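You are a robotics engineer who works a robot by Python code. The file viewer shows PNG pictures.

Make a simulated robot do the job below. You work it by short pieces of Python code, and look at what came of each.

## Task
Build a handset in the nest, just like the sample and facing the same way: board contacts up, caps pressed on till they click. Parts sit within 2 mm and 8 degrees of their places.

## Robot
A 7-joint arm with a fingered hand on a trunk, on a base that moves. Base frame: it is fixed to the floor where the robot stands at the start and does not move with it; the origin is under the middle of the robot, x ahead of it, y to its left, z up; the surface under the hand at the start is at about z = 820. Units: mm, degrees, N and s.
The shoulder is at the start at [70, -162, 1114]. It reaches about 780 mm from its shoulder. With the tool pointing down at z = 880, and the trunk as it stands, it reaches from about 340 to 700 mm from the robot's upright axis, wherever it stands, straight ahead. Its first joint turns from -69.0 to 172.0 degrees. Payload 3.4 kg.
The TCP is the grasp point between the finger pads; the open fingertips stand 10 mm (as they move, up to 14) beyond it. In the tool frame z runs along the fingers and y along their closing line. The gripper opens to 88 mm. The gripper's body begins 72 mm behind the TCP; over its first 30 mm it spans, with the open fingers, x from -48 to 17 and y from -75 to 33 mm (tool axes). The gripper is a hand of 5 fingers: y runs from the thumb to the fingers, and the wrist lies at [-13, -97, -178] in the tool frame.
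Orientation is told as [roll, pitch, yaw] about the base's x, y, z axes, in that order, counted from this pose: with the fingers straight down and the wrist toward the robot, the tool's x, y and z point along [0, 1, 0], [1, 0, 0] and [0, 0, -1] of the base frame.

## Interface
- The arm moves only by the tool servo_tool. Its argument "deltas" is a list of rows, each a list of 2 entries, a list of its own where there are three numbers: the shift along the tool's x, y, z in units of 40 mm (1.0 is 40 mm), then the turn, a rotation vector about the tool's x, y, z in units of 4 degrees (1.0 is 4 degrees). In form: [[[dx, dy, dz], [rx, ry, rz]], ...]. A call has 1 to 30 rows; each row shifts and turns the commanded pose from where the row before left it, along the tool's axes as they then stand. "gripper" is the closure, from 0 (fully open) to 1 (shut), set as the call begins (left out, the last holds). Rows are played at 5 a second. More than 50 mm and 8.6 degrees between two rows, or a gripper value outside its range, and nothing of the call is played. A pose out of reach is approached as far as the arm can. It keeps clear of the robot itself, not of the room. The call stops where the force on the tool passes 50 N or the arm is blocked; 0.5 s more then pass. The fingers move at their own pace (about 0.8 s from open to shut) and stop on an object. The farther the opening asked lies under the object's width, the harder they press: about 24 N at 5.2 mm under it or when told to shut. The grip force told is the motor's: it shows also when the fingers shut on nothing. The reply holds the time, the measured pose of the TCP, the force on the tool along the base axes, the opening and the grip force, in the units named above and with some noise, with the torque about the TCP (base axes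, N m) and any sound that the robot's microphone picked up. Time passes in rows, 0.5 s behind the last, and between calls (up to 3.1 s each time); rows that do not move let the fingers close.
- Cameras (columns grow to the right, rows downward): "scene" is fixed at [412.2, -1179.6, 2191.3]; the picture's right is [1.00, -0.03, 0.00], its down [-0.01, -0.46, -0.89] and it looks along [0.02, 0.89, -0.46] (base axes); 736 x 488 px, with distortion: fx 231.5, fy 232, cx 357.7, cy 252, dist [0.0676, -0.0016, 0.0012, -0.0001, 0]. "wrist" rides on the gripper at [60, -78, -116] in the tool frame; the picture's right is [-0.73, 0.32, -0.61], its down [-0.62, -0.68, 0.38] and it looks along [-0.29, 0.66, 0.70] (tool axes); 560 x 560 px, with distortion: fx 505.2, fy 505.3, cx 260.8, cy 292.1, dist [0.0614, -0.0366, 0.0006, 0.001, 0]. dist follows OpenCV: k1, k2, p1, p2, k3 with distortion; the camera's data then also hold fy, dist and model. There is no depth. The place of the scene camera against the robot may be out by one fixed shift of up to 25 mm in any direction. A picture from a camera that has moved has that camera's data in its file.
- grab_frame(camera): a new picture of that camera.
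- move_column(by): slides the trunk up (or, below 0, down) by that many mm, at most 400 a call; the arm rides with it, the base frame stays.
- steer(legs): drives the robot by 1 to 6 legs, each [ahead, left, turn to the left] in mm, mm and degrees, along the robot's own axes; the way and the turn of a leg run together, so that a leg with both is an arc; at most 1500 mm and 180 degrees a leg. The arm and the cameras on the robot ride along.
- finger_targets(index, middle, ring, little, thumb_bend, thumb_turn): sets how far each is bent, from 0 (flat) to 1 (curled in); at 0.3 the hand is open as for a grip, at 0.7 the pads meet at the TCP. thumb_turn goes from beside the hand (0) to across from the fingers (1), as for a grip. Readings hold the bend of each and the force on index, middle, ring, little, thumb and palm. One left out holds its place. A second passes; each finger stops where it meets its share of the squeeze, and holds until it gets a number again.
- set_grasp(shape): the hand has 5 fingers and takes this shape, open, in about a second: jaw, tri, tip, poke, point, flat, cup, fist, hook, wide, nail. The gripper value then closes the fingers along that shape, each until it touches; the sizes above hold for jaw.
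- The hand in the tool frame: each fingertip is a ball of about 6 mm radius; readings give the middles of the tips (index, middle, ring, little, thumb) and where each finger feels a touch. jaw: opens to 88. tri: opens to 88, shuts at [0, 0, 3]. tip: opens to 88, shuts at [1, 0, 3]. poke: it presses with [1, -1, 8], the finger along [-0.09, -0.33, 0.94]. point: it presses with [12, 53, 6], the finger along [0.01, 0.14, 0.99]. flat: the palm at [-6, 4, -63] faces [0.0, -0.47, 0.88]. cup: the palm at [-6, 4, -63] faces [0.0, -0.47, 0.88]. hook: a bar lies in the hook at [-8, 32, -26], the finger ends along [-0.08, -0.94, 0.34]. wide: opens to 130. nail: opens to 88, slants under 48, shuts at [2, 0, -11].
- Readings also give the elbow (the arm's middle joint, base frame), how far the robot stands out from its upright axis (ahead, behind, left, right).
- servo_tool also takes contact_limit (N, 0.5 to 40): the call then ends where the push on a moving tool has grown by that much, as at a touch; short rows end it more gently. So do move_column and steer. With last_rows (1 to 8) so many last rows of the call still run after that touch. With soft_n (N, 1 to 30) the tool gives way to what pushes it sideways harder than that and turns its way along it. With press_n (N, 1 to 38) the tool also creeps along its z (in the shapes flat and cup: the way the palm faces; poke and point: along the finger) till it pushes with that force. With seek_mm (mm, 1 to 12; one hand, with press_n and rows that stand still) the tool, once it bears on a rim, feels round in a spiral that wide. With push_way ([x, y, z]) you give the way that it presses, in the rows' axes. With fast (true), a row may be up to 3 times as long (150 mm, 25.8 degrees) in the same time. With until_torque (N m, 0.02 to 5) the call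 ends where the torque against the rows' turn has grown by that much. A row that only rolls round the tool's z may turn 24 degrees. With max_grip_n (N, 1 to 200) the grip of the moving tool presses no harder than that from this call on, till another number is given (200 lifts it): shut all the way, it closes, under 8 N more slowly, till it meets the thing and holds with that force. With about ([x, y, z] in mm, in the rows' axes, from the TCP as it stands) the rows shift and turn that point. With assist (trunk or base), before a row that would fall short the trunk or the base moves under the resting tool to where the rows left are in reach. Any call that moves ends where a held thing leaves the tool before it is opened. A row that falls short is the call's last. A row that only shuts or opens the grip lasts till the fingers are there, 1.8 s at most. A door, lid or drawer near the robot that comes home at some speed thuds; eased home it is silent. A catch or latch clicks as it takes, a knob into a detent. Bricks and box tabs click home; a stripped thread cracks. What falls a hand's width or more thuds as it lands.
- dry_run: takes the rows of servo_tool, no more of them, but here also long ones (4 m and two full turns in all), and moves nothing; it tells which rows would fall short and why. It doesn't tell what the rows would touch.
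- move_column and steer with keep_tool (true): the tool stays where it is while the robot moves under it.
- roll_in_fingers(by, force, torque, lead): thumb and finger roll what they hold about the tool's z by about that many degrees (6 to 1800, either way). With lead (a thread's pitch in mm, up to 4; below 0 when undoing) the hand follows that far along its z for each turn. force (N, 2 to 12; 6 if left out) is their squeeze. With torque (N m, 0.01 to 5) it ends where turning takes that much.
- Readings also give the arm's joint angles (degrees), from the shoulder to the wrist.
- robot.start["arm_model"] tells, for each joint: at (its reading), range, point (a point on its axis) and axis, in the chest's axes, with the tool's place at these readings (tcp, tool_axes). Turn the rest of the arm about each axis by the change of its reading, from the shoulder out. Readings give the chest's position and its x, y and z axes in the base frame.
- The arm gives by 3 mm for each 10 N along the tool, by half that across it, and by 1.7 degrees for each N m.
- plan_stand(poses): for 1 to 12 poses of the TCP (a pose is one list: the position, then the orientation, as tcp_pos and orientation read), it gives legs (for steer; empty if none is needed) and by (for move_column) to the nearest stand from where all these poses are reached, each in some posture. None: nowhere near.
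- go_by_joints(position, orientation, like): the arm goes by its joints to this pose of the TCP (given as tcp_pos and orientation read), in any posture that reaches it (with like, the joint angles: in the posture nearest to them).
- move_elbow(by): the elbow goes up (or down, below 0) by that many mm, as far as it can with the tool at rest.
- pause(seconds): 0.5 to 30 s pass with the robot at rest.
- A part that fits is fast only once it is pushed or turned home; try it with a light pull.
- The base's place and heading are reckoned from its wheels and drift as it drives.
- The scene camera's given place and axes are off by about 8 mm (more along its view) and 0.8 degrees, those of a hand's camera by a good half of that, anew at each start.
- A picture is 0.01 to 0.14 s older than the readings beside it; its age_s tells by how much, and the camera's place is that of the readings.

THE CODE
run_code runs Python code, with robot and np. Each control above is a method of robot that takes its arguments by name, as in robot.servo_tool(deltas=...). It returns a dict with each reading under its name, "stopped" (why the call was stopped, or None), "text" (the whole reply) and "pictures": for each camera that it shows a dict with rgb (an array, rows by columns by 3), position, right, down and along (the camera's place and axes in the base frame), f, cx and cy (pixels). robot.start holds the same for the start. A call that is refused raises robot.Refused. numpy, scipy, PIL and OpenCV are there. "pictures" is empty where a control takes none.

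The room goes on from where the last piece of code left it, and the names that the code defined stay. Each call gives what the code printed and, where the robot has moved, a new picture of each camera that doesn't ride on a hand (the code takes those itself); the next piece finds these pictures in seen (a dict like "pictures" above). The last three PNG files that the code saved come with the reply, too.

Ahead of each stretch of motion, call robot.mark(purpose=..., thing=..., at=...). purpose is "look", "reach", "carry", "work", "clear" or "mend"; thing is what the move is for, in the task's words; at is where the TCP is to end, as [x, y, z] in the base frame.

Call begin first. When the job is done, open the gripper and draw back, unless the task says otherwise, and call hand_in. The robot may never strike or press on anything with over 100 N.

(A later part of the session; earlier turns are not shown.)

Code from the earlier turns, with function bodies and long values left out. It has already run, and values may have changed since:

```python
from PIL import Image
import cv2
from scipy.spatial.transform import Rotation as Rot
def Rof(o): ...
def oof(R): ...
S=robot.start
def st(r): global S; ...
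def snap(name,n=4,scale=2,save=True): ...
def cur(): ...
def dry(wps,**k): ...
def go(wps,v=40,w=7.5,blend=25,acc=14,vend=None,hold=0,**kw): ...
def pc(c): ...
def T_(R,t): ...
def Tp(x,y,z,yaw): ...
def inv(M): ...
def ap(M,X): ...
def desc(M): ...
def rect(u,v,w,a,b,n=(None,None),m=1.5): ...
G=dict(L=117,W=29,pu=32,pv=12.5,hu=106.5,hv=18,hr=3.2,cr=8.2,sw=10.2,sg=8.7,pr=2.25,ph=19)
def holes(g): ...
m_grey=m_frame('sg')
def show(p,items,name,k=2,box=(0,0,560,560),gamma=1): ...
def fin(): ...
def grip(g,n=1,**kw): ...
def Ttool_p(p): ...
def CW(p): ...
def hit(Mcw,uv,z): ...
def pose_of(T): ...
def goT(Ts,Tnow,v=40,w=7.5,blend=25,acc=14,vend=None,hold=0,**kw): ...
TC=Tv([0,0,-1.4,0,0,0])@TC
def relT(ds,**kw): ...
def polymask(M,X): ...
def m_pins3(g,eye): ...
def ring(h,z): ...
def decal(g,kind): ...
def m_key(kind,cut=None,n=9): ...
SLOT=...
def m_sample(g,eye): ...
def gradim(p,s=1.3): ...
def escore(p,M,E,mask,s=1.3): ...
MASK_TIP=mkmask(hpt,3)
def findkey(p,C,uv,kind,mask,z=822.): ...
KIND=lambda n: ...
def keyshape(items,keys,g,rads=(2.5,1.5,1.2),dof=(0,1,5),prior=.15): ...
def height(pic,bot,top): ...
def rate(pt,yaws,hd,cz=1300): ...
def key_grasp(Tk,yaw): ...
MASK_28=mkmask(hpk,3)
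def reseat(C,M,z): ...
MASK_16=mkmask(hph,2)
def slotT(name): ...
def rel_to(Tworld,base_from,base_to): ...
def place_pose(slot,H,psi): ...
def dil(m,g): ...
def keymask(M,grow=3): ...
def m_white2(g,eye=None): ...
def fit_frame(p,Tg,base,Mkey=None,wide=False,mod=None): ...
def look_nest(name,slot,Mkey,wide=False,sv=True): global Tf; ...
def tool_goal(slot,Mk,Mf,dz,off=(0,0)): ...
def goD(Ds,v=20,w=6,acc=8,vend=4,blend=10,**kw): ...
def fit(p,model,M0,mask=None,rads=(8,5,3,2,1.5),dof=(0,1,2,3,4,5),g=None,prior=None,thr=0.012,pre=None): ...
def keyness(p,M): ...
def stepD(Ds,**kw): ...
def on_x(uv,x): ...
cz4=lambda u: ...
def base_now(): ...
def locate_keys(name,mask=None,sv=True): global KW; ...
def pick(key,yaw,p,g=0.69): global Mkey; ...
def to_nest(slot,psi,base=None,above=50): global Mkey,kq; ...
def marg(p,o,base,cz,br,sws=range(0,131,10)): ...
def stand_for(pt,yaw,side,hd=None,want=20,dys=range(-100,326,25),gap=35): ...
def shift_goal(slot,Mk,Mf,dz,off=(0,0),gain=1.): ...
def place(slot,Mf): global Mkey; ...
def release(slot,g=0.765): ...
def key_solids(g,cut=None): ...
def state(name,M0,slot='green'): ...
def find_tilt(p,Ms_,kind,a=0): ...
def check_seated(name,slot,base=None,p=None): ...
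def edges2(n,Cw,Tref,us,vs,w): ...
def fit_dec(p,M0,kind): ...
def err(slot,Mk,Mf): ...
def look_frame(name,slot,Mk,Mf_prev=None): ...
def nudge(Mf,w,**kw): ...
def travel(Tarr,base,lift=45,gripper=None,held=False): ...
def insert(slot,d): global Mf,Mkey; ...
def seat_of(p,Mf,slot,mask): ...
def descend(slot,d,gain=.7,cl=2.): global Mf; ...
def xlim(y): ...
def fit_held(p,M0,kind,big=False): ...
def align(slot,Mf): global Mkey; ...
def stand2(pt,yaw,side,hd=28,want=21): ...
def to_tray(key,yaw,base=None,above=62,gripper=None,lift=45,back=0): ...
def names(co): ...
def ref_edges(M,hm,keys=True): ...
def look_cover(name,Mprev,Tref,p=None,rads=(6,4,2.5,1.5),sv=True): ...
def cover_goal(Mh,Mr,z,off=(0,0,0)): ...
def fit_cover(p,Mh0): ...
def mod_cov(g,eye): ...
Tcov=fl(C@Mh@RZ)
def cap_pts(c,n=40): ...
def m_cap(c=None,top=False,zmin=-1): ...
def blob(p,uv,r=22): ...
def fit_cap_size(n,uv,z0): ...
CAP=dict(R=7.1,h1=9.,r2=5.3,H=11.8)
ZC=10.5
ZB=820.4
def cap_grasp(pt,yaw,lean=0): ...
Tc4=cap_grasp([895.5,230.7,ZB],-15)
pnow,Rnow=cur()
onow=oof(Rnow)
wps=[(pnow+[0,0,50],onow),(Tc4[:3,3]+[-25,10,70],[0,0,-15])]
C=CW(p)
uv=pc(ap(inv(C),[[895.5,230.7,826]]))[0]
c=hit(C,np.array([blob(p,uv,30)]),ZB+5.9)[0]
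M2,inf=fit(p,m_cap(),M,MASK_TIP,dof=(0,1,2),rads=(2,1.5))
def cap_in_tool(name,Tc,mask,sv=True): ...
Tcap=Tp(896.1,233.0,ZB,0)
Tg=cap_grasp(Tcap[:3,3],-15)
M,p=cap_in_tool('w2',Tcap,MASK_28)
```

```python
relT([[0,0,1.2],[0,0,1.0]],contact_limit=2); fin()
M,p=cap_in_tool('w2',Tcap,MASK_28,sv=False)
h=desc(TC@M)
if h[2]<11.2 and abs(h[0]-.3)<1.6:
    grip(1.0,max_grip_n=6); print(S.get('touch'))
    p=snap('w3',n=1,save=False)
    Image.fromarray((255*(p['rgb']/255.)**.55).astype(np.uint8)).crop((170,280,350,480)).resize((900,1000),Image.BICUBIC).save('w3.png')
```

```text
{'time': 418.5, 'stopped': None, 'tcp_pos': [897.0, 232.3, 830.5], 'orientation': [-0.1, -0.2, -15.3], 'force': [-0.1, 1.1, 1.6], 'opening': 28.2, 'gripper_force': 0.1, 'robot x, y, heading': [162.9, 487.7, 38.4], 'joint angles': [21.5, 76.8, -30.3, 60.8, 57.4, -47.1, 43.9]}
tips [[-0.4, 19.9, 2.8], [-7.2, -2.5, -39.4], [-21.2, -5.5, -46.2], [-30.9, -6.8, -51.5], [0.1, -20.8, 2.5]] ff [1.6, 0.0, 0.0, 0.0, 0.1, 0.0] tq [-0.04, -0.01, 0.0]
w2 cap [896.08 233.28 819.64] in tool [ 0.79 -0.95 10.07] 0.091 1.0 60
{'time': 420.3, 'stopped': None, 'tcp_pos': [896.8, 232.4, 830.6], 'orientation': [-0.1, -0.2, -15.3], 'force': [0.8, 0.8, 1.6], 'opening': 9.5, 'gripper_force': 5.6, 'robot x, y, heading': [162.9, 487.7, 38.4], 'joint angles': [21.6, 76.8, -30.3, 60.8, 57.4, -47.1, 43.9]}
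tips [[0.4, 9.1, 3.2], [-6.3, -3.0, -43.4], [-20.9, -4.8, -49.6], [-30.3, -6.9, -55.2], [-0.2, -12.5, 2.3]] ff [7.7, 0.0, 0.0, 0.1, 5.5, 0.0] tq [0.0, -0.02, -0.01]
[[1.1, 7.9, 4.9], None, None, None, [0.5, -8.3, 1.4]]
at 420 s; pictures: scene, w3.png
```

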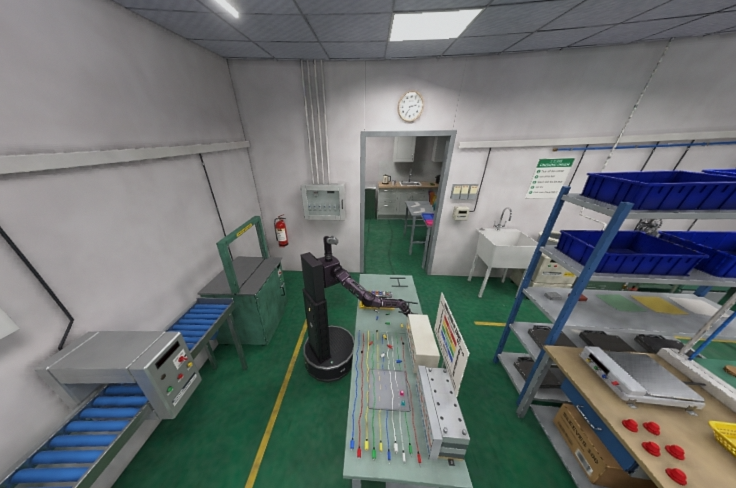

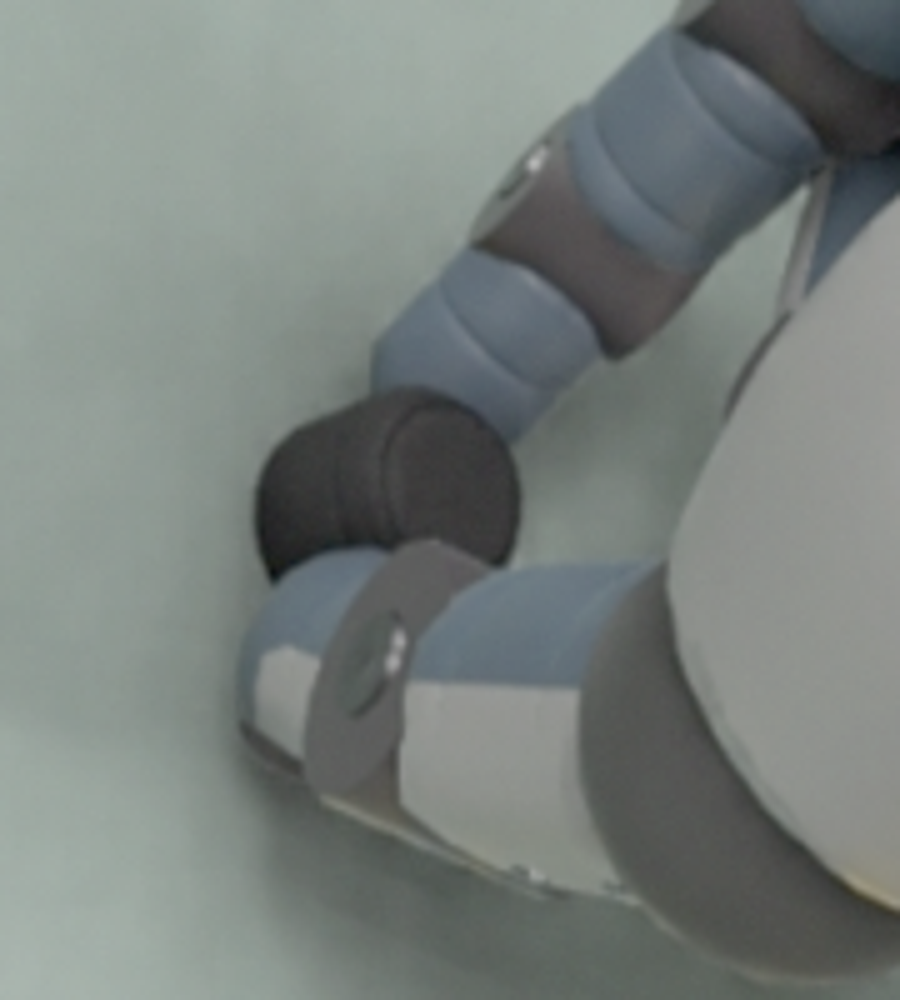

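```python
def thumb_mask(dy=0,grow=3):
    P=np.array([(236,720),(245,640),(275,580),(310,555),(345,545),(390,548),(410,540),(440,537),(495,565),(670,560),(700,480),(900,200),(1900,200),(1900,1400),(236,1400)],float)/5+[170,280]
    P+=np.array([.32,-.68])*3.6*dy
    m=np.zeros((560,560),np.uint8); cv2.fillPoly(m,[P.round().astype(np.int32)],1); return dil(m>0,grow)
MASK_C=thumb_mask()
def fit_cap_held(p,M0,big=False):
    M,inf=fit(p,m_cap(),M0,MASK_C,dof=(0,1),rads=(7,4,2.5) if big else (3,2))
    M,inf=fit(p,m_cap(),M,MASK_C,dof=(0,1,2,3,4),rads=(2,1.5,1.2),prior=[1,1,.25,2,2,1],thr=.008); return M,inf
def cap_axis(Mc): 
    T=TC@Mc; return 'base %s tilt(x,y) %s'%(T[:3,3].round(2),np.degrees(np.arctan2(T[:2,2],-T[2,2])).round(1))
Mc,inf=fit_cap_held(p,M,True); print(cap_axis(Mc),inf['mad'],inf['inl'],inf['n'])
show(p,[(Mc,inf['E'])],'w3',k=5,box=(170,280,350,480),gamma=.55)
def pin_pose(u,v,Hc,yaw,dz=0):
    "upright tool pose with the cap's base dz over the cover at the pin"
    R=Rof([0,0,yaw]); return T_(R,ap(Tcov,[[u,v,dz]])[0]-R@Hc[:3,3])
Tpl=pin_pose(107,18,TC@Mc,90); ps,os_=pose_of(Tpl); pnow,Rnow=cur(); onow=oof(Rnow)
wps=[(pnow+[0,0,72],onow),(ps+[0,0,38],os_),(ps+[0,0,22],os_)]
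print(dry(wps,acc=11,blend=20,vend=5))
robot.mark(purpose='carry',thing='cap',at=ps.tolist())
go(wps,acc=11,blend=20,vend=5); fin(); print(S.get('touch'))
p=snap('w4',n=1,save=False); C=CW(p)
Mc,inf=fit_cap_held(p,Mc,True); print(cap_axis(Mc),inf['mad'],inf['inl'],inf['n'])
show(p,[(Mc,inf['E']),(inv(C)@Tcov,m_grey)],'w4',gamma=.7)
```

```text
base [ 0.89 -0.92 10.04] tilt(x,y) [-1.  -1.9] 0.104 1.0 39
(21, 'every row is in reach\nfingertips at the last pose, as now bent (base frame): [[744.0, 590.0, 885.0], [752.0, 577.0, 932.0], [766.0, 574.0, 938.0], [775.0, 573.0, 943.0], [745.0, 569.0, 886.0]]')
{'time': 424.9, 'stopped': None, 'tcp_pos': [744.8, 579.4, 888.7], 'orientation': [0.6, -0.1, 89.9], 'force': [0.4, 0.3, -0.5], 'opening': 9.4, 'gripper_force': 5.8, 'robot x, y, heading': [162.9, 487.7, 38.4], 'joint angles': [44.3, 59.5, -37.6, 87.9, 90.0, -69.4, -37.2]}
tips [[0.4, 9.1, 3.2], [-7.1, -2.7, -49.1], [-21.8, -4.9, -54.8], [-30.7, -5.0, -58.6], [-0.2, -12.5, 2.3]] ff [5.9, 0.0, 0.0, 0.0, 5.8, 0.0] tq [-0.02, 0.01, 0.01]
[[1.6, 6.2, 3.5], None, None, None, [0.4, -7.7, 2.5]]
base [ 1.14 -0.34 10.03] tilt(x,y) [-1.2 -2.9] 0.128 0.95 39
at 425 s; pictures: scene, w3.png, w4.png
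```

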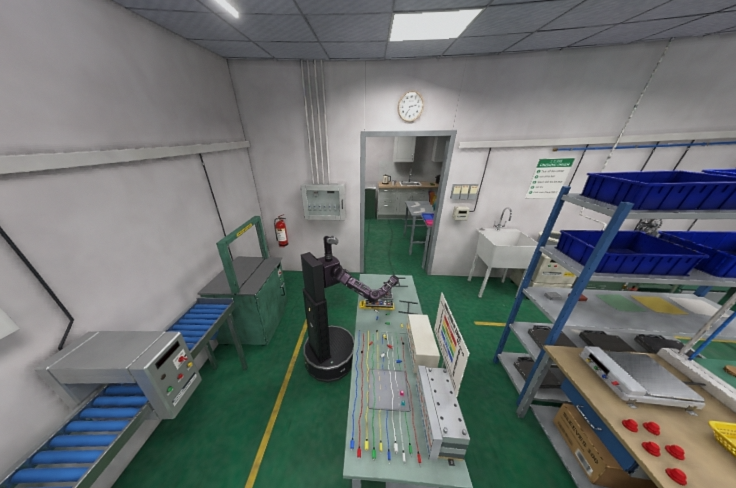

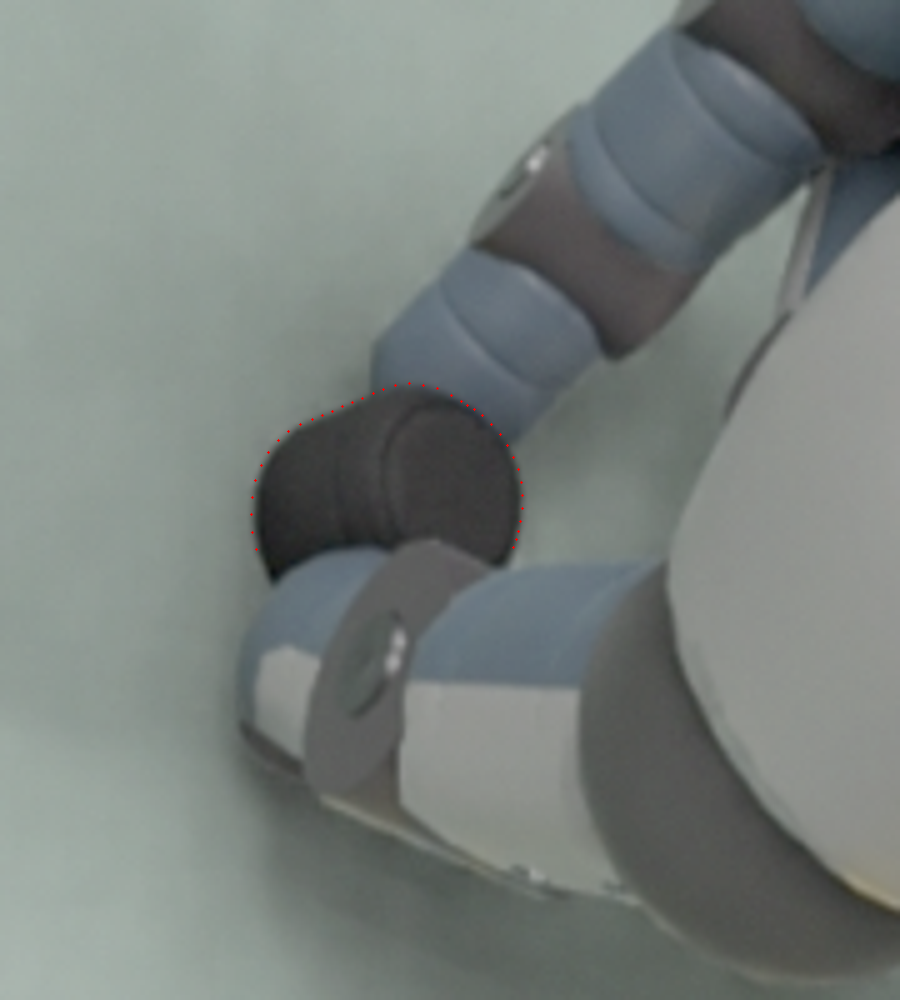

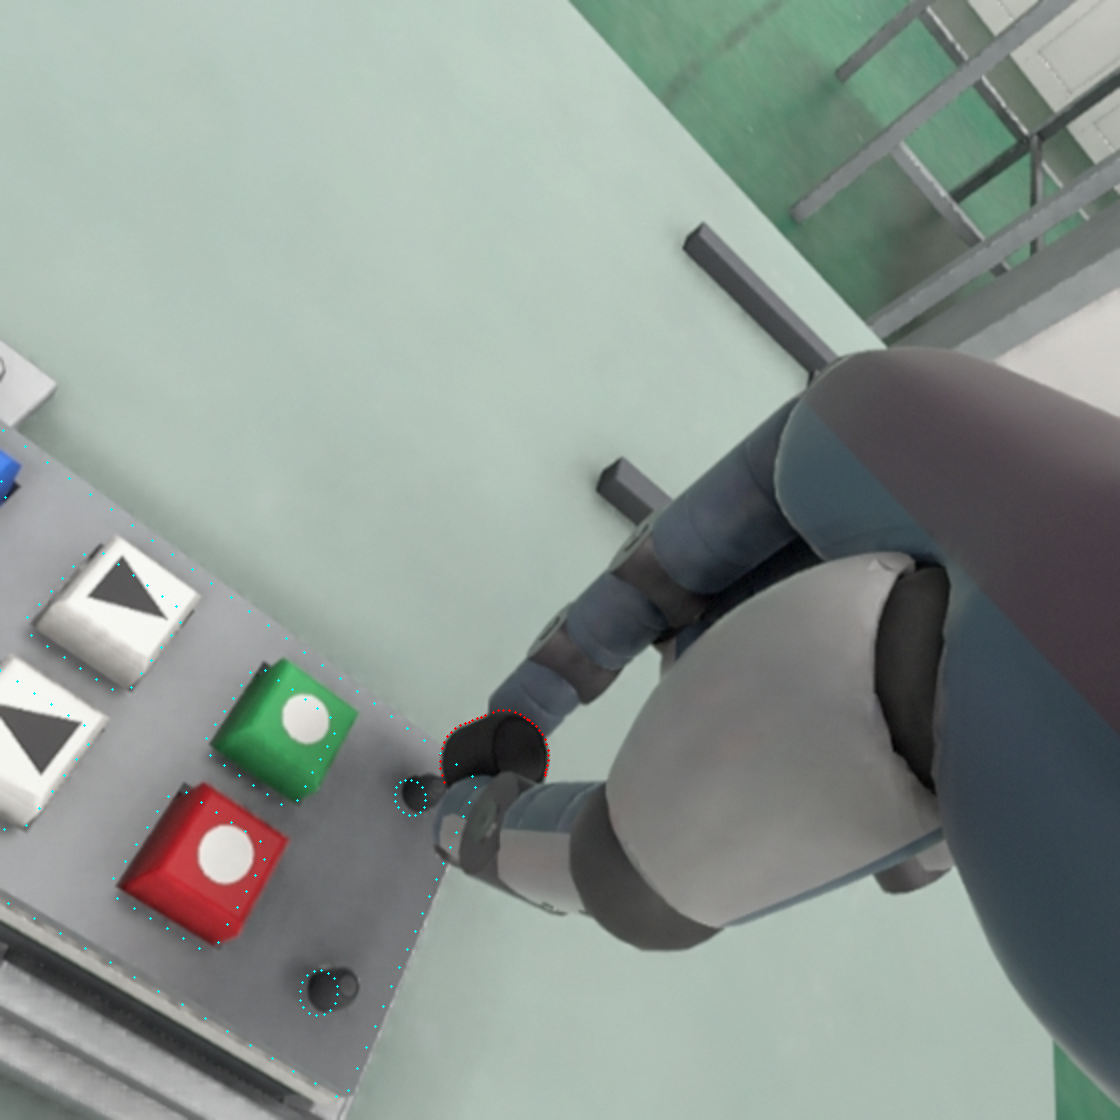

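```python
PIN=dict(R=2.85,h1=5.2,r2=1.6,H=7.3)
CAPS_ON=[]
def cap_mask(M,c=CAP,grow=3): return dil(polymask(M,cap_pts(c)),grow)
def fit_cov(p,Tc,hm,rads=(7,4,2.5,1.5)):
    C=CW(p); M=inv(C)@Tc
    for k in range(2):
        m=hm.copy()
        for u,v in holes(G): m|=cap_mask(M@Tp(u,v,0,0),CAP if (u,v) in CAPS_ON else PIN)
        km=np.zeros((560,560),bool)
        for s in SLOT: u,v,a=SLOT[s]; km|=dil(polymask(M@Tp(u,v,0,0),np.vstack([ring(8,0),ring(8,6.7),ring(6.9,9.2)])),3)
        E=mod_cov(G,inv(M)[:3,3]); n0=len(rect(0,0,0,G['L'],G['W'],(60,18))); ij=np.clip(pc(ap(M,E[:,:3])).round().astype(int),0,559)
        E=E[(np.arange(len(E))>=n0)|~km[ij[:,1],ij[:,0]]]
        Eo=rect(0,0,0,G['L'],G['W'],(120,40)); ij=np.clip(pc(ap(M,Eo[:,:3])).round().astype(int),0,559); Eo=Eo[~km[ij[:,1],ij[:,0]]]
        M,inf=fit(p,lambda g,e:Eo,M,m,dof=(0,1,2,5),rads=rads if k==0 else (2,1.5),prior=[2,2,1,.1,.1,.2],thr=.008)
    return M,inf
hm=MASK_C|MASK_16|cap_mask(Mc)
Mv,inf=fit_cov(p,Tcov,hm); print(desc(C@Mv),inf['mad'],inf['inl'],inf['n']); items=[(Mv,inf['E'])]
for u,v in [(107,18),(107,-18)]:
    Mp,i2=fit(p,m_cap(PIN,zmin=.3),Mv@Tp(u,v,0,0),MASK_C|cap_mask(Mc),dof=(0,1),rads=(3,2,1.5),thr=.006); print((u,v),desc(inv(Mv)@Mp)[:3],i2['mad'],i2['inl'],i2['n']); items.append((Mp,i2['E']))
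print('cap in cover',desc(inv(Mv)@Mc))
show(p,items,'w4',k=5,box=(120,340,300,560),gamma=.7)
```

```text
[636.18 559.37 860.76  -0.     0.     0.64] 0.074 0.99 92
(107, 18) [107.18  17.45   0.  ] 0.032 0.9 10
(107, -18) [107.19 -17.24   0.  ] 0.201 0.97 29
cap in cover [107.71  18.54  17.73   0.92  -3.32 104.57]
at 425 s; pictures: w4.png
```

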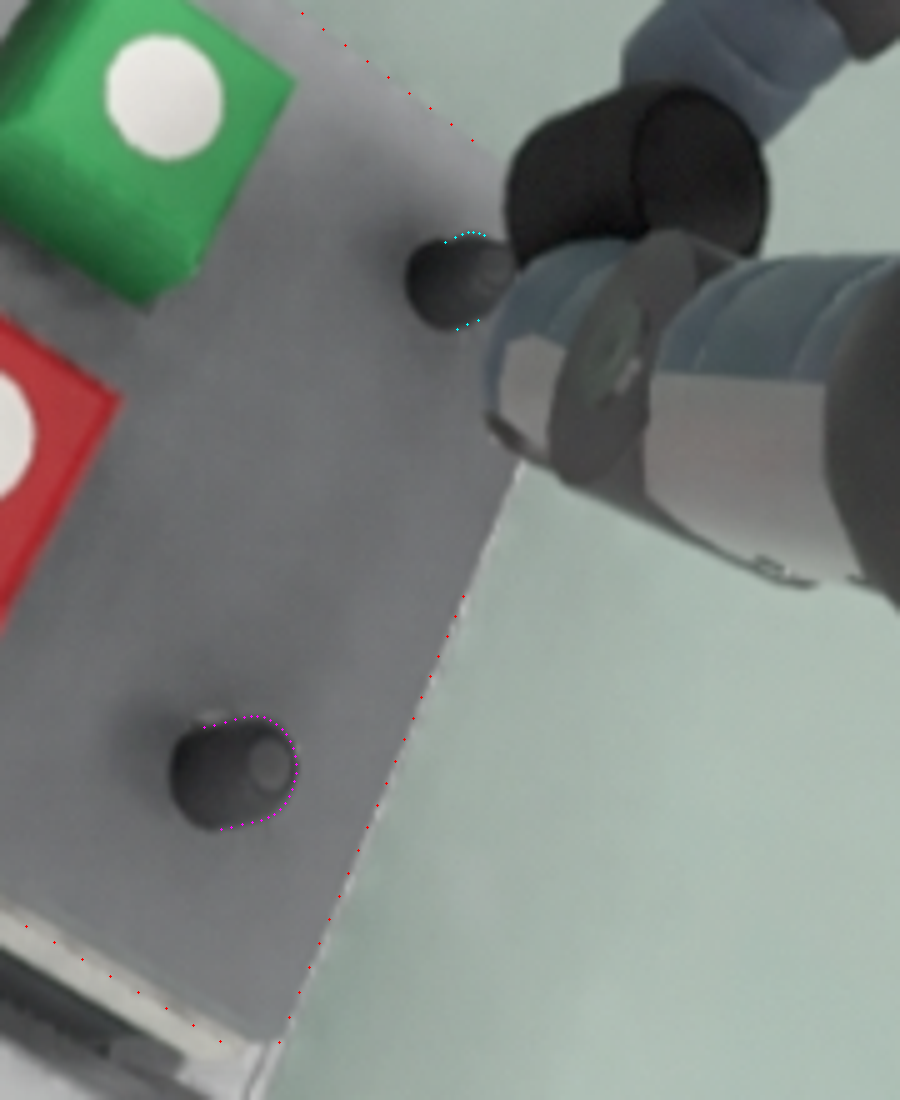

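```python
def fit_cov(p,Tc,hm,rads=(6,4,2.5,1.5)):
    C=CW(p); M=inv(C)@Tc
    for k in range(2):
        m=hm.copy(); eye=inv(M)[:3,3]
        for u,v in holes(G): m|=cap_mask(M@Tp(u,v,0,0),CAP if (u,v) in CAPS_ON else PIN)
        km=np.zeros((560,560),bool)
        for s in SLOT: u,v,a=SLOT[s]; km|=dil(polymask(M@Tp(u,v,0,0),np.vstack([ring(8,0),ring(8,6.7),ring(6.9,9.2)])),3)
        Eo=rect(0,0,0,G['L'],G['W'],(120,40)); nr=np.c_[np.where(np.abs(Eo[:,0])>G['L']-.01,np.sign(Eo[:,0]),0),np.where(np.abs(Eo[:,1])>G['W']-.01,np.sign(Eo[:,1]),0)]
        Eo[(nr*(eye[:2]-Eo[:,:2])).sum(1)>0,2]=-4
        ij=np.clip(pc(ap(M,Eo[:,:3])).round().astype(int),0,559); Eo=Eo[~km[ij[:,1],ij[:,0]]]
        E=np.vstack([Eo,mod_cov(G,eye)[len(rect(0,0,0,G['L'],G['W'],(60,18))):]])
        M,inf=fit(p,lambda g,e:E,M,m,dof=(0,1,2,5),rads=rads if k==0 else (2,1.5),prior=[2,2,1,.1,.1,.2],thr=.008)
    return M,inf
Mv,inf=fit_cov(p,Tcov,hm); print(desc(C@Mv),inf['mad'],inf['inl'],inf['n']); items=[(Mv,inf['E'])]
for u,v in [(107,18),(107,-18)]:
    Mp,i2=fit(p,m_cap(PIN,zmin=-1),Mv@Tp(u,v,0,0),MASK_C|cap_mask(Mc),dof=(0,1),rads=(3,2,1.5),thr=.006); print((u,v),desc(inv(Mv)@Mp)[:3],i2['mad'],i2['inl'],i2['n']); items.append((Mp,i2['E']))
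print('cap in cover',desc(inv(Mv)@Mc))
show(p,items,'w4',k=4,box=(40,300,300,560),gamma=.7)
```

```text
[637.36 560.97 858.27   0.     0.     0.65] 0.114 0.86 110
(107, 18) [107.17  17.54   0.  ] 0.26 0.86 29
(107, -18) [107.06 -17.98   0.  ] 0.188 0.85 48
cap in cover [106.52  16.94  20.21   0.92  -3.32 104.56]
at 425 s; pictures: w4.png
```

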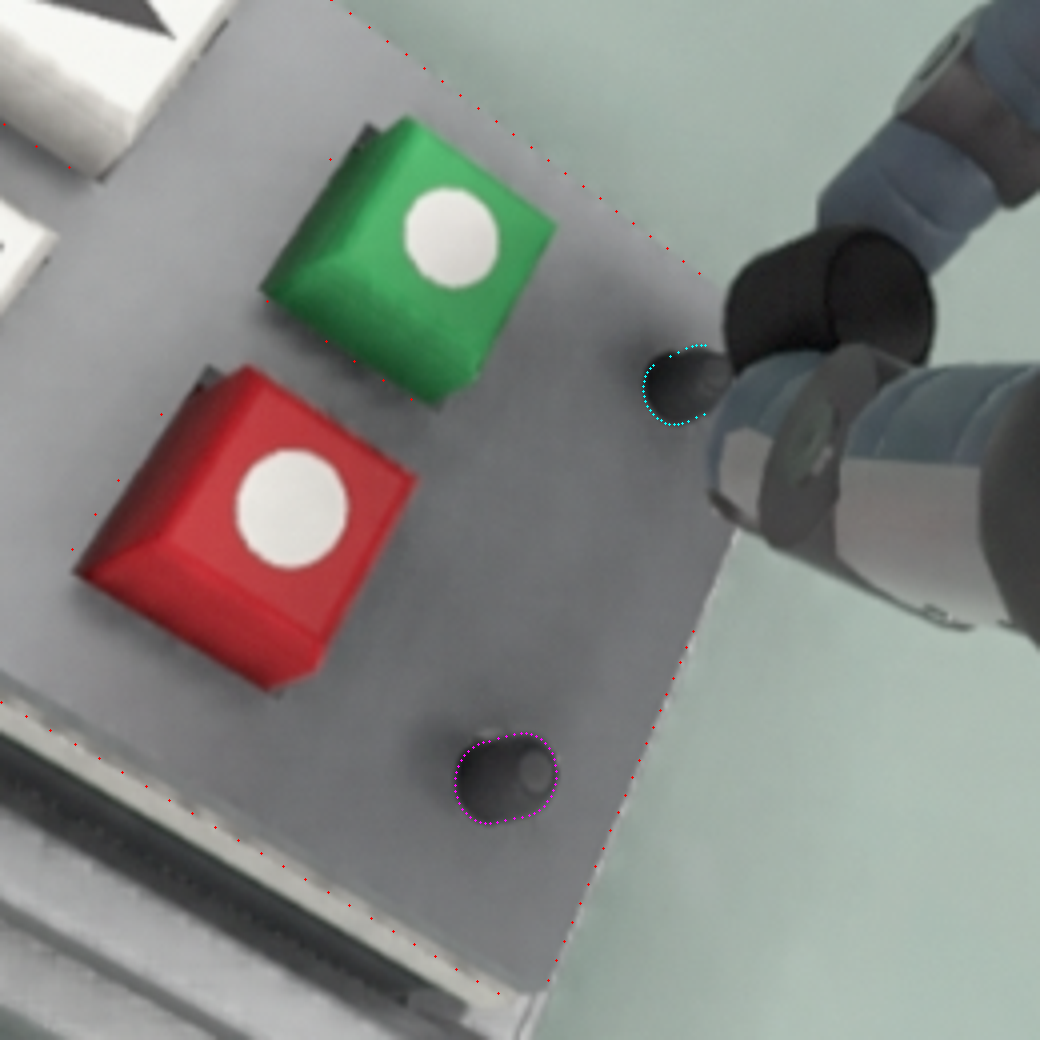

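```python
def fit_pins(p,Tc,hm,pm,end,rads=(6,4,2.5,1.5)):
    C=CW(p); M=inv(C)@Tc
    for k in range(2):
        m=hm.copy(); eye=inv(M)[:3,3]
        for u,v in holes(G): m|=cap_mask(M@Tp(u,v,0,0),CAP if (u,v) in CAPS_ON else PIN)
        km=np.zeros((560,560),bool)
        for s in SLOT: u,v,a=SLOT[s]; km|=dil(polymask(M@Tp(u,v,0,0),np.vstack([ring(8,0),ring(8,6.7),ring(6.9,9.2)])),3)
        def keep(E,m):
            ij=np.clip(pc(ap(M,E[:,:3])).round().astype(int),0,559); return E[~m[ij[:,1],ij[:,0]]]
        Eo=rect(0,0,0,G['L'],G['W'],(80,24)); nr=np.c_[np.where(np.abs(Eo[:,0])>G['L']-.01,np.sign(Eo[:,0]),0),np.where(np.abs(Eo[:,1])>G['W']-.01,np.sign(Eo[:,1]),0)]
        Es=[keep(Eo[(nr*(eye[:2]-Eo[:,:2])).sum(1)<0],m|km),keep(mod_cov(G,eye)[len(rect(0,0,0,G['L'],G['W'],(60,18))):],m)]
        for u,v in holes(G):
            if u*end>0:
                E=m_cap(CAP if (u,v) in CAPS_ON else PIN,zmin=.4)(G,eye-[u,v,0]); E[:,:2]+=[u,v]
                if (u,v) not in CAPS_ON: Es.append(keep(E,pm))
        E=np.vstack(Es)
        M,inf=fit(p,lambda g,e:E,M,None,dof=(0,1,2,5),rads=rads if k==0 else (2,1.5),prior=[2,2,.8,.1,.1,.2],thr=.006)
    return M,inf
Mv,inf=fit_pins(p,Tcov,hm,MASK_C|cap_mask(Mc),1); print(desc(C@Mv),inf['mad'],inf['inl'],inf['n']); items=[(Mv,inf['E'])]
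for u,v in [(107,18),(107,-18)]:
    Mp,i2=fit(p,m_cap(PIN,zmin=.4),Mv@Tp(u,v,0,0),MASK_C|cap_mask(Mc),dof=(0,1),rads=(3,2,1.5),thr=.006,prior=[.5,.5,1,1,1,1]); print((u,v),desc(inv(Mv)@Mp)[:3],i2['mad'],i2['inl'],i2['n'])
print('cap in cover',desc(inv(Mv)@Mc))
show(p,items,'w4',k=4,box=(0,240,300,560),gamma=.7)
```

```text
[638.31 562.36 856.54   0.     0.     0.34] 0.256 0.93 111
(107, 18) [106.88  17.69   0.  ] 0.175 1.0 9
(107, -18) [106.99 -18.16   0.  ] 0.096 0.97 29
cap in cover [105.47  16.12  21.95   0.92  -3.32 104.86]
at 425 s; pictures: w4.png
```

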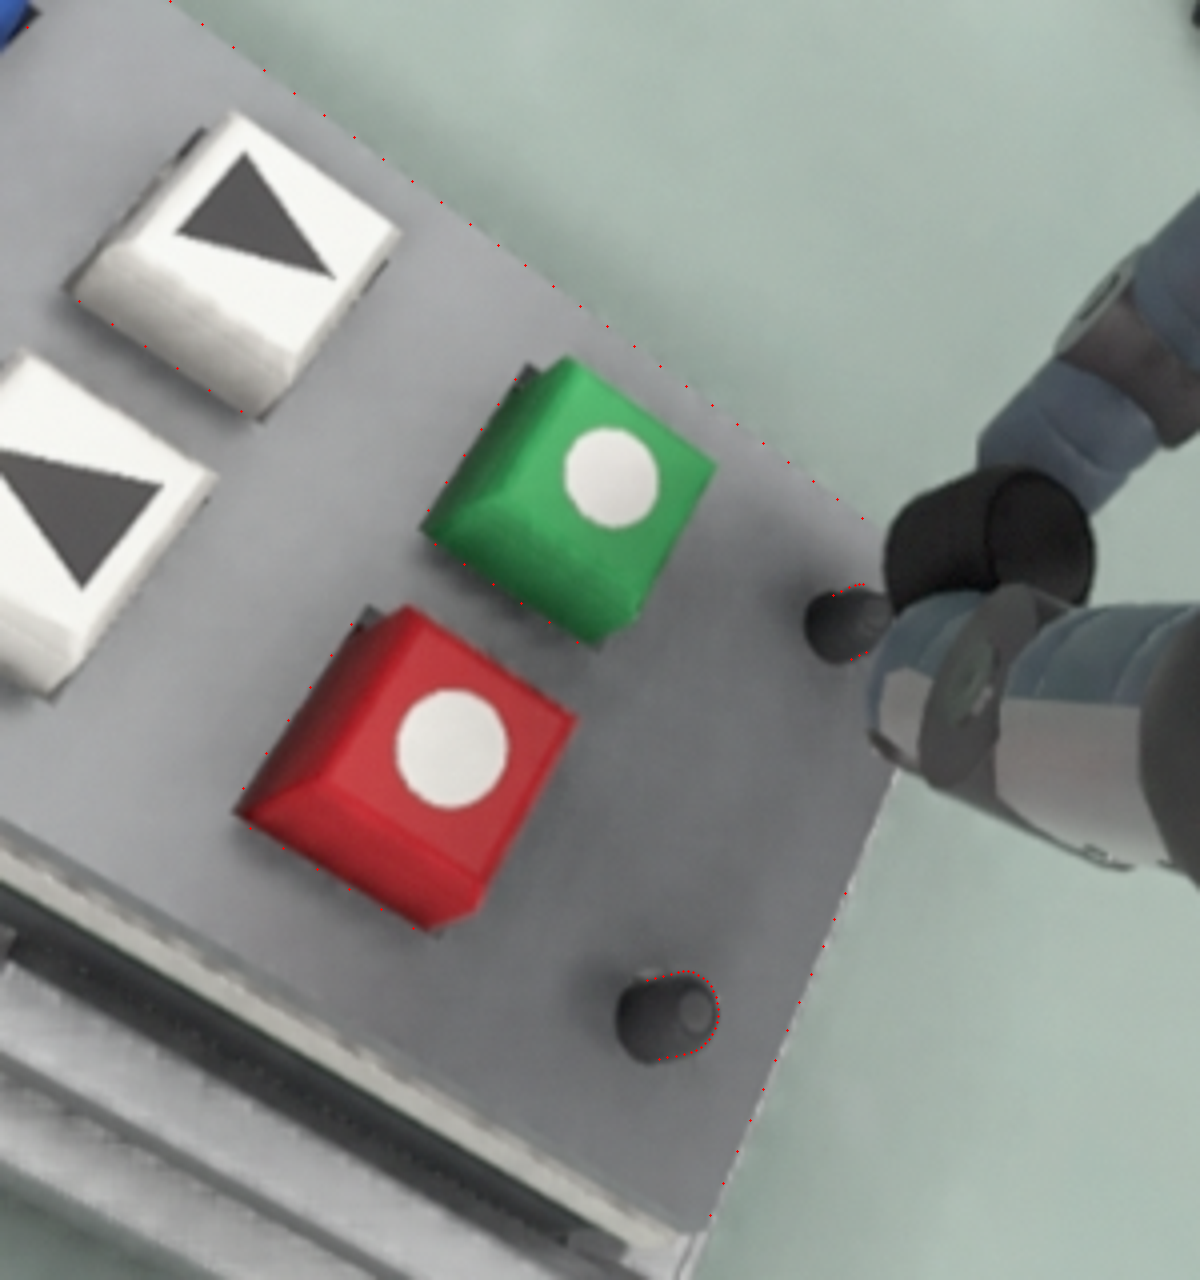

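```python
def cap_err(Mv,Mc,u,v): return (inv(Mv)@Mc)[:3,3]-[u,v,0]
def cap_move(Mv,ws,**kw):
    F=TC@Mv; return stepD([T_(np.eye(3),F[:3,:3]@np.array(w,float)) for w in ws],**kw)
def look_pin(name,u,v,Mc,refit=True,sv=True):
    p=snap(name,n=1,save=False); C=CW(p); ic=None
    if refit: Mc,ic=fit_cap_held(p,Mc)
    cm=cap_mask(Mc); Mv,inf=fit_pins(p,Tcov,MASK_C|MASK_16|cm,MASK_C|cm,np.sign(u)); e=cap_err(Mv,Mc,u,v)
    print(name,cap_axis(Mc),ic and (ic['mad'],ic['inl']),'| cover',desc(C@Mv),inf['mad'],inf['inl'],inf['n'],'| cap off pin',e.round(2))
    if sv: show(p,[(Mv,inf['E']),(Mc,m_cap())],name,k=4,box=(60,260,340,560),gamma=.6)
    return Mv,Mc,e
e=cap_err(Mv,Mc,107,18)+[-.2,-.2,.4]
cap_move(Mv,[[-e[0],-e[1],-5],[-e[0],-e[1],-9.5],[-e[0],-e[1],10-e[2]]])
Mv,Mc,e=look_pin('w5',107,18,Mc)
```

```text
{'time': 425.9, 'stopped': None, 'tcp_pos': [746.3, 583.0, 876.7], 'orientation': [0.1, -0.2, 90.0], 'force': [-0.2, -0.4, -0.5], 'opening': 9.4, 'gripper_force': 6.0, 'robot x, y, heading': [162.9, 487.7, 38.4], 'joint angles': [43.5, 58.4, -37.9, 86.6, 89.1, -68.0, -38.3]}
w5 base [ 1.01 -0.13 10.05] tilt(x,y) [-0.3 -4.1] (0.136, 0.89) | cover [637.82 561.77 855.94  -0.     0.     0.63] 0.143 0.81 96 | cap off pin [ 1.13  1.87 10.1 ]
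at 426 s; pictures: scene, w5.png
```

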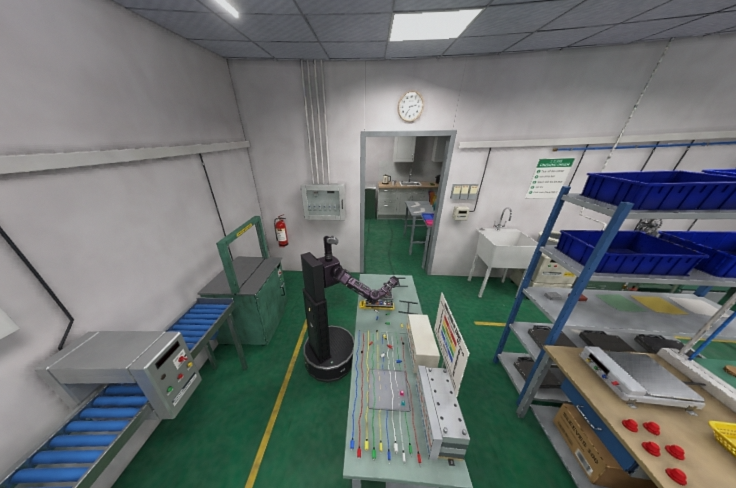

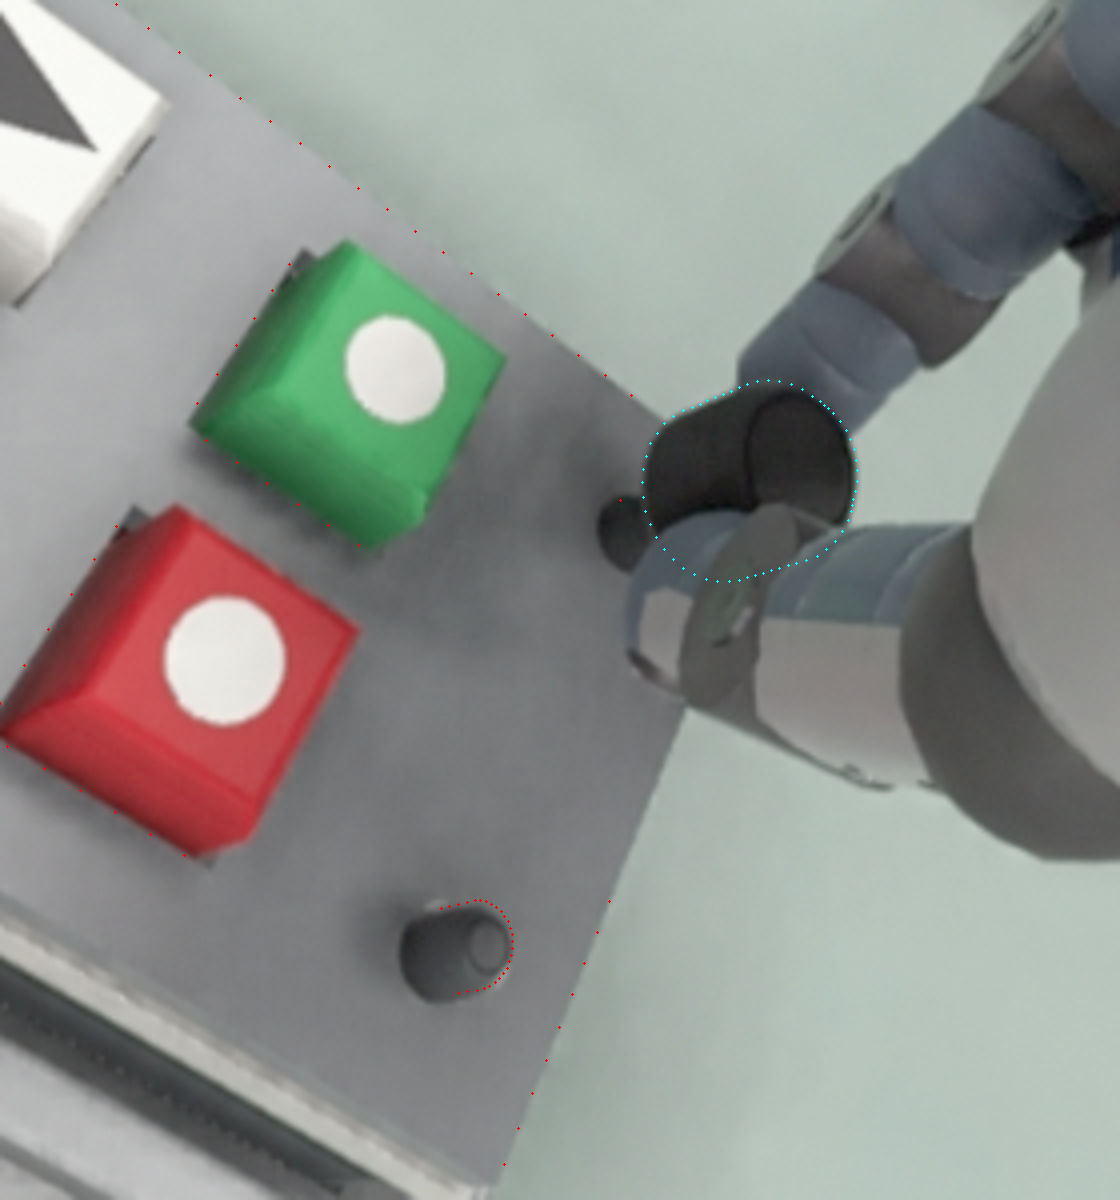

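```python
a=np.array([-.8,-1.15])
cap_move(Mv,[[*a,-1.2],[*a,-2.2],[*a,-3.2],[*a,-4.2],[*a,-5.2],[*a,-6.4],[*a,-7.6],[*a,-8.8]],contact_limit=2.5); fin(); print(S.get('touch'))
Mv,Mc2,e=look_pin('w6',107,18,Mc)
```

```text
{'time': 427.7, 'stopped': None, 'tcp_pos': [746.0, 581.2, 867.5], 'orientation': [0.1, -0.2, 89.9], 'force': [0.1, 0.3, 0.8], 'opening': 8.0, 'gripper_force': 5.7, 'robot x, y, heading': [162.9, 487.7, 38.4], 'joint angles': [42.3, 58.4, -37.9, 86.3, 89.0, -67.0, -39.0]}
tips [[2.5, 9.3, 3.4], [-7.1, -2.7, -49.1], [-21.1, -3.4, -54.8], [-30.7, -5.0, -58.6], [-0.2, -12.5, 2.3]] ff [5.6, 0.0, 0.0, 0.1, 5.5, 0.1] tq [-0.02, 0.0, -0.02]
[[2.8, 5.9, 3.2], None, None, None, [0.8, -6.9, 1.7]]
w6 base [ 1.41 -0.49 10.02] tilt(x,y) [-1.1 -2.9] (0.155, 0.97) | cover [638.16 562.48 856.12   0.     0.     0.54] 0.189 0.81 97 | cap off pin [-0.15 -0.08  1.43]
at 428 s; pictures: scene, w6.png
```

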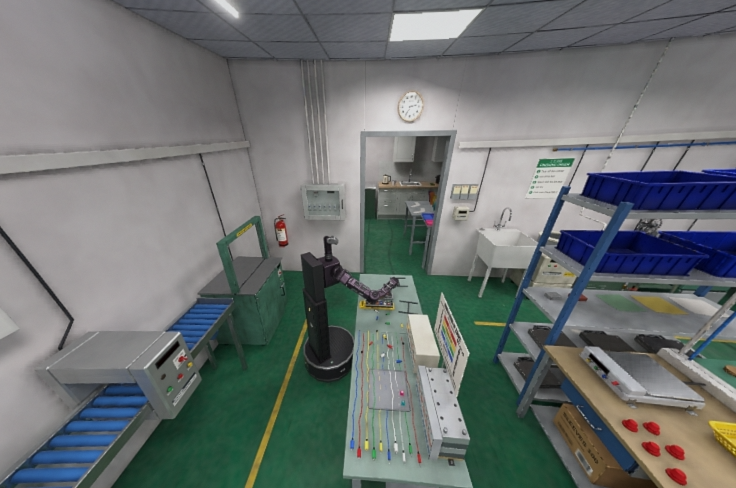

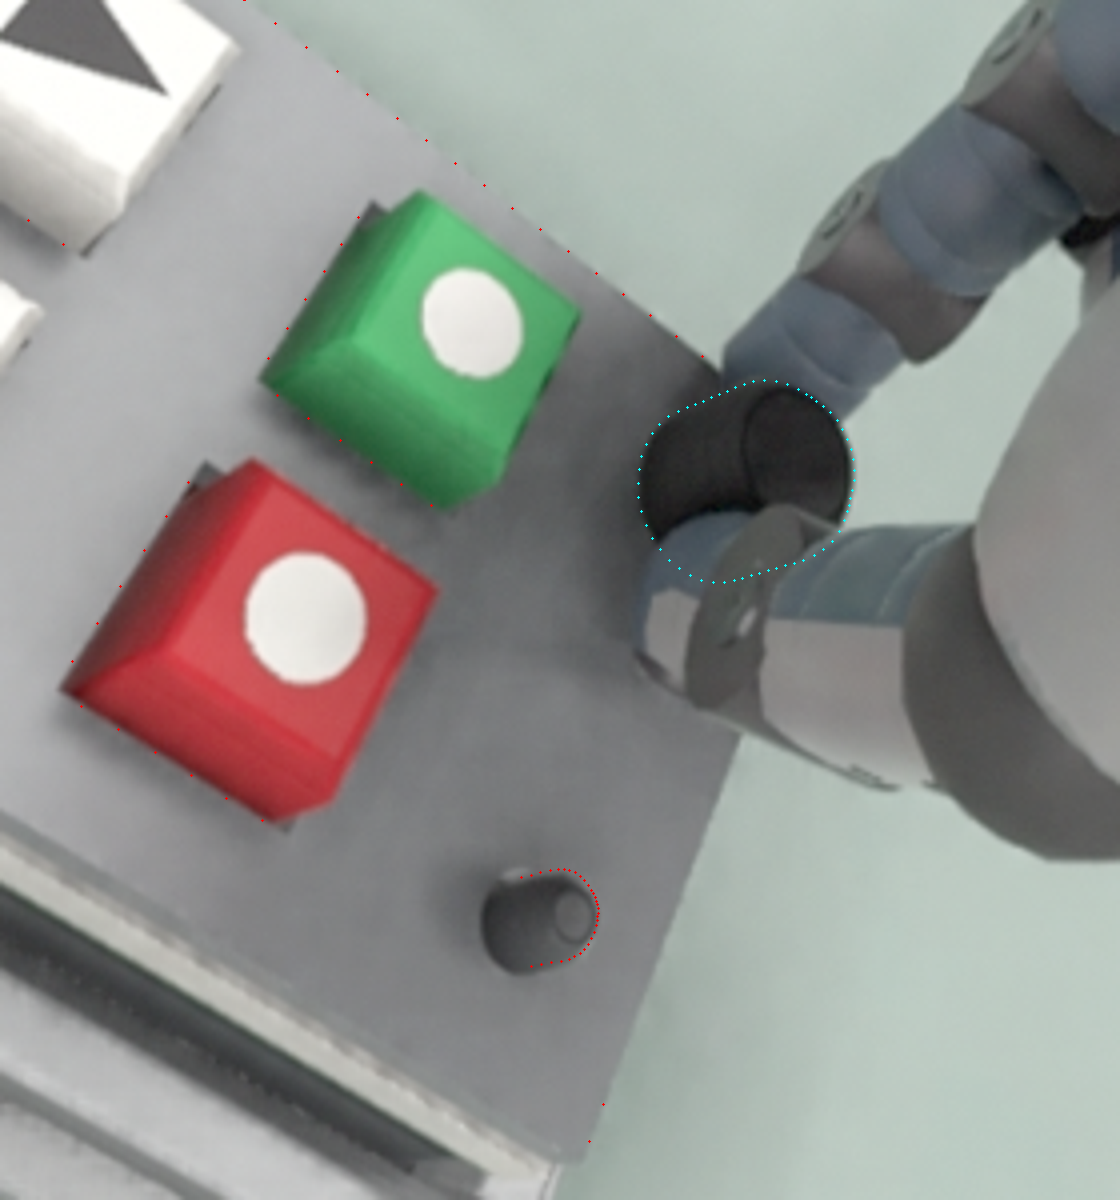

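```python
robot.mark(purpose='work',thing='cap',at=[746,581,865.5])
r=cap_move(Mv,[[0,0,-.6],[0,0,-1.2],[0,0,-1.8],[0,0,-2.4],[0,0,-3]],contact_limit=6); fin(); print(S.get('touch')); print(r['text'][-300:])
Mv,Mc2,e=look_pin('w7',107,18,Mc2)
```

```text
{'time': 429.3, 'stopped': None, 'tcp_pos': [747.1, 583.0, 866.1], 'orientation': [0.2, -0.5, 89.9], 'force': [-0.4, 0.5, 3.7], 'opening': 6.5, 'gripper_force': 6.1, 'robot x, y, heading': [162.9, 487.7, 38.4], 'joint angles': [42.1, 58.3, -37.9, 86.2, 89.0, -66.7, -39.2]}
tips [[0.5, 5.5, 3.5], [-7.1, -2.7, -49.1], [-21.1, -3.4, -54.8], [-29.4, -5.4, -58.9], [0.8, -9.4, 1.6]] ff [7.2, 0.0, 0.1, 0.0, 4.9, 0.0] tq [0.03, -0.01, -0.01]
[[2.4, 7.7, 6.3], None, None, None, [0.5, -8.2, 1.8]]
a turn about the tool's z of: [80.0, -40.0]
trunk travel left (down, up): [-628.0, 312.0]
robot x, y, heading: [162.9, 487.7, 38.4]
stands out: [568.0, 261.0, 261.0, 488.0]
chest position: [164.3, 484.3, 1141.4]
chest axes: [[0.7815, 0.624, -0.0003], [-0.624, 0.7815, 0.0019], [0.0014, -0.0013, 1.0]]
w7 base [0.06 0.32 9.8 ] tilt(x,y) [-1.5  0.1] (0.302, 0.81) | cover [638.2  561.4  856.04  -0.     0.     0.65] 0.203 0.79 96 | cap off pin [1.32 2.23 0.24]
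at 429 s; pictures: scene, w7.png
```

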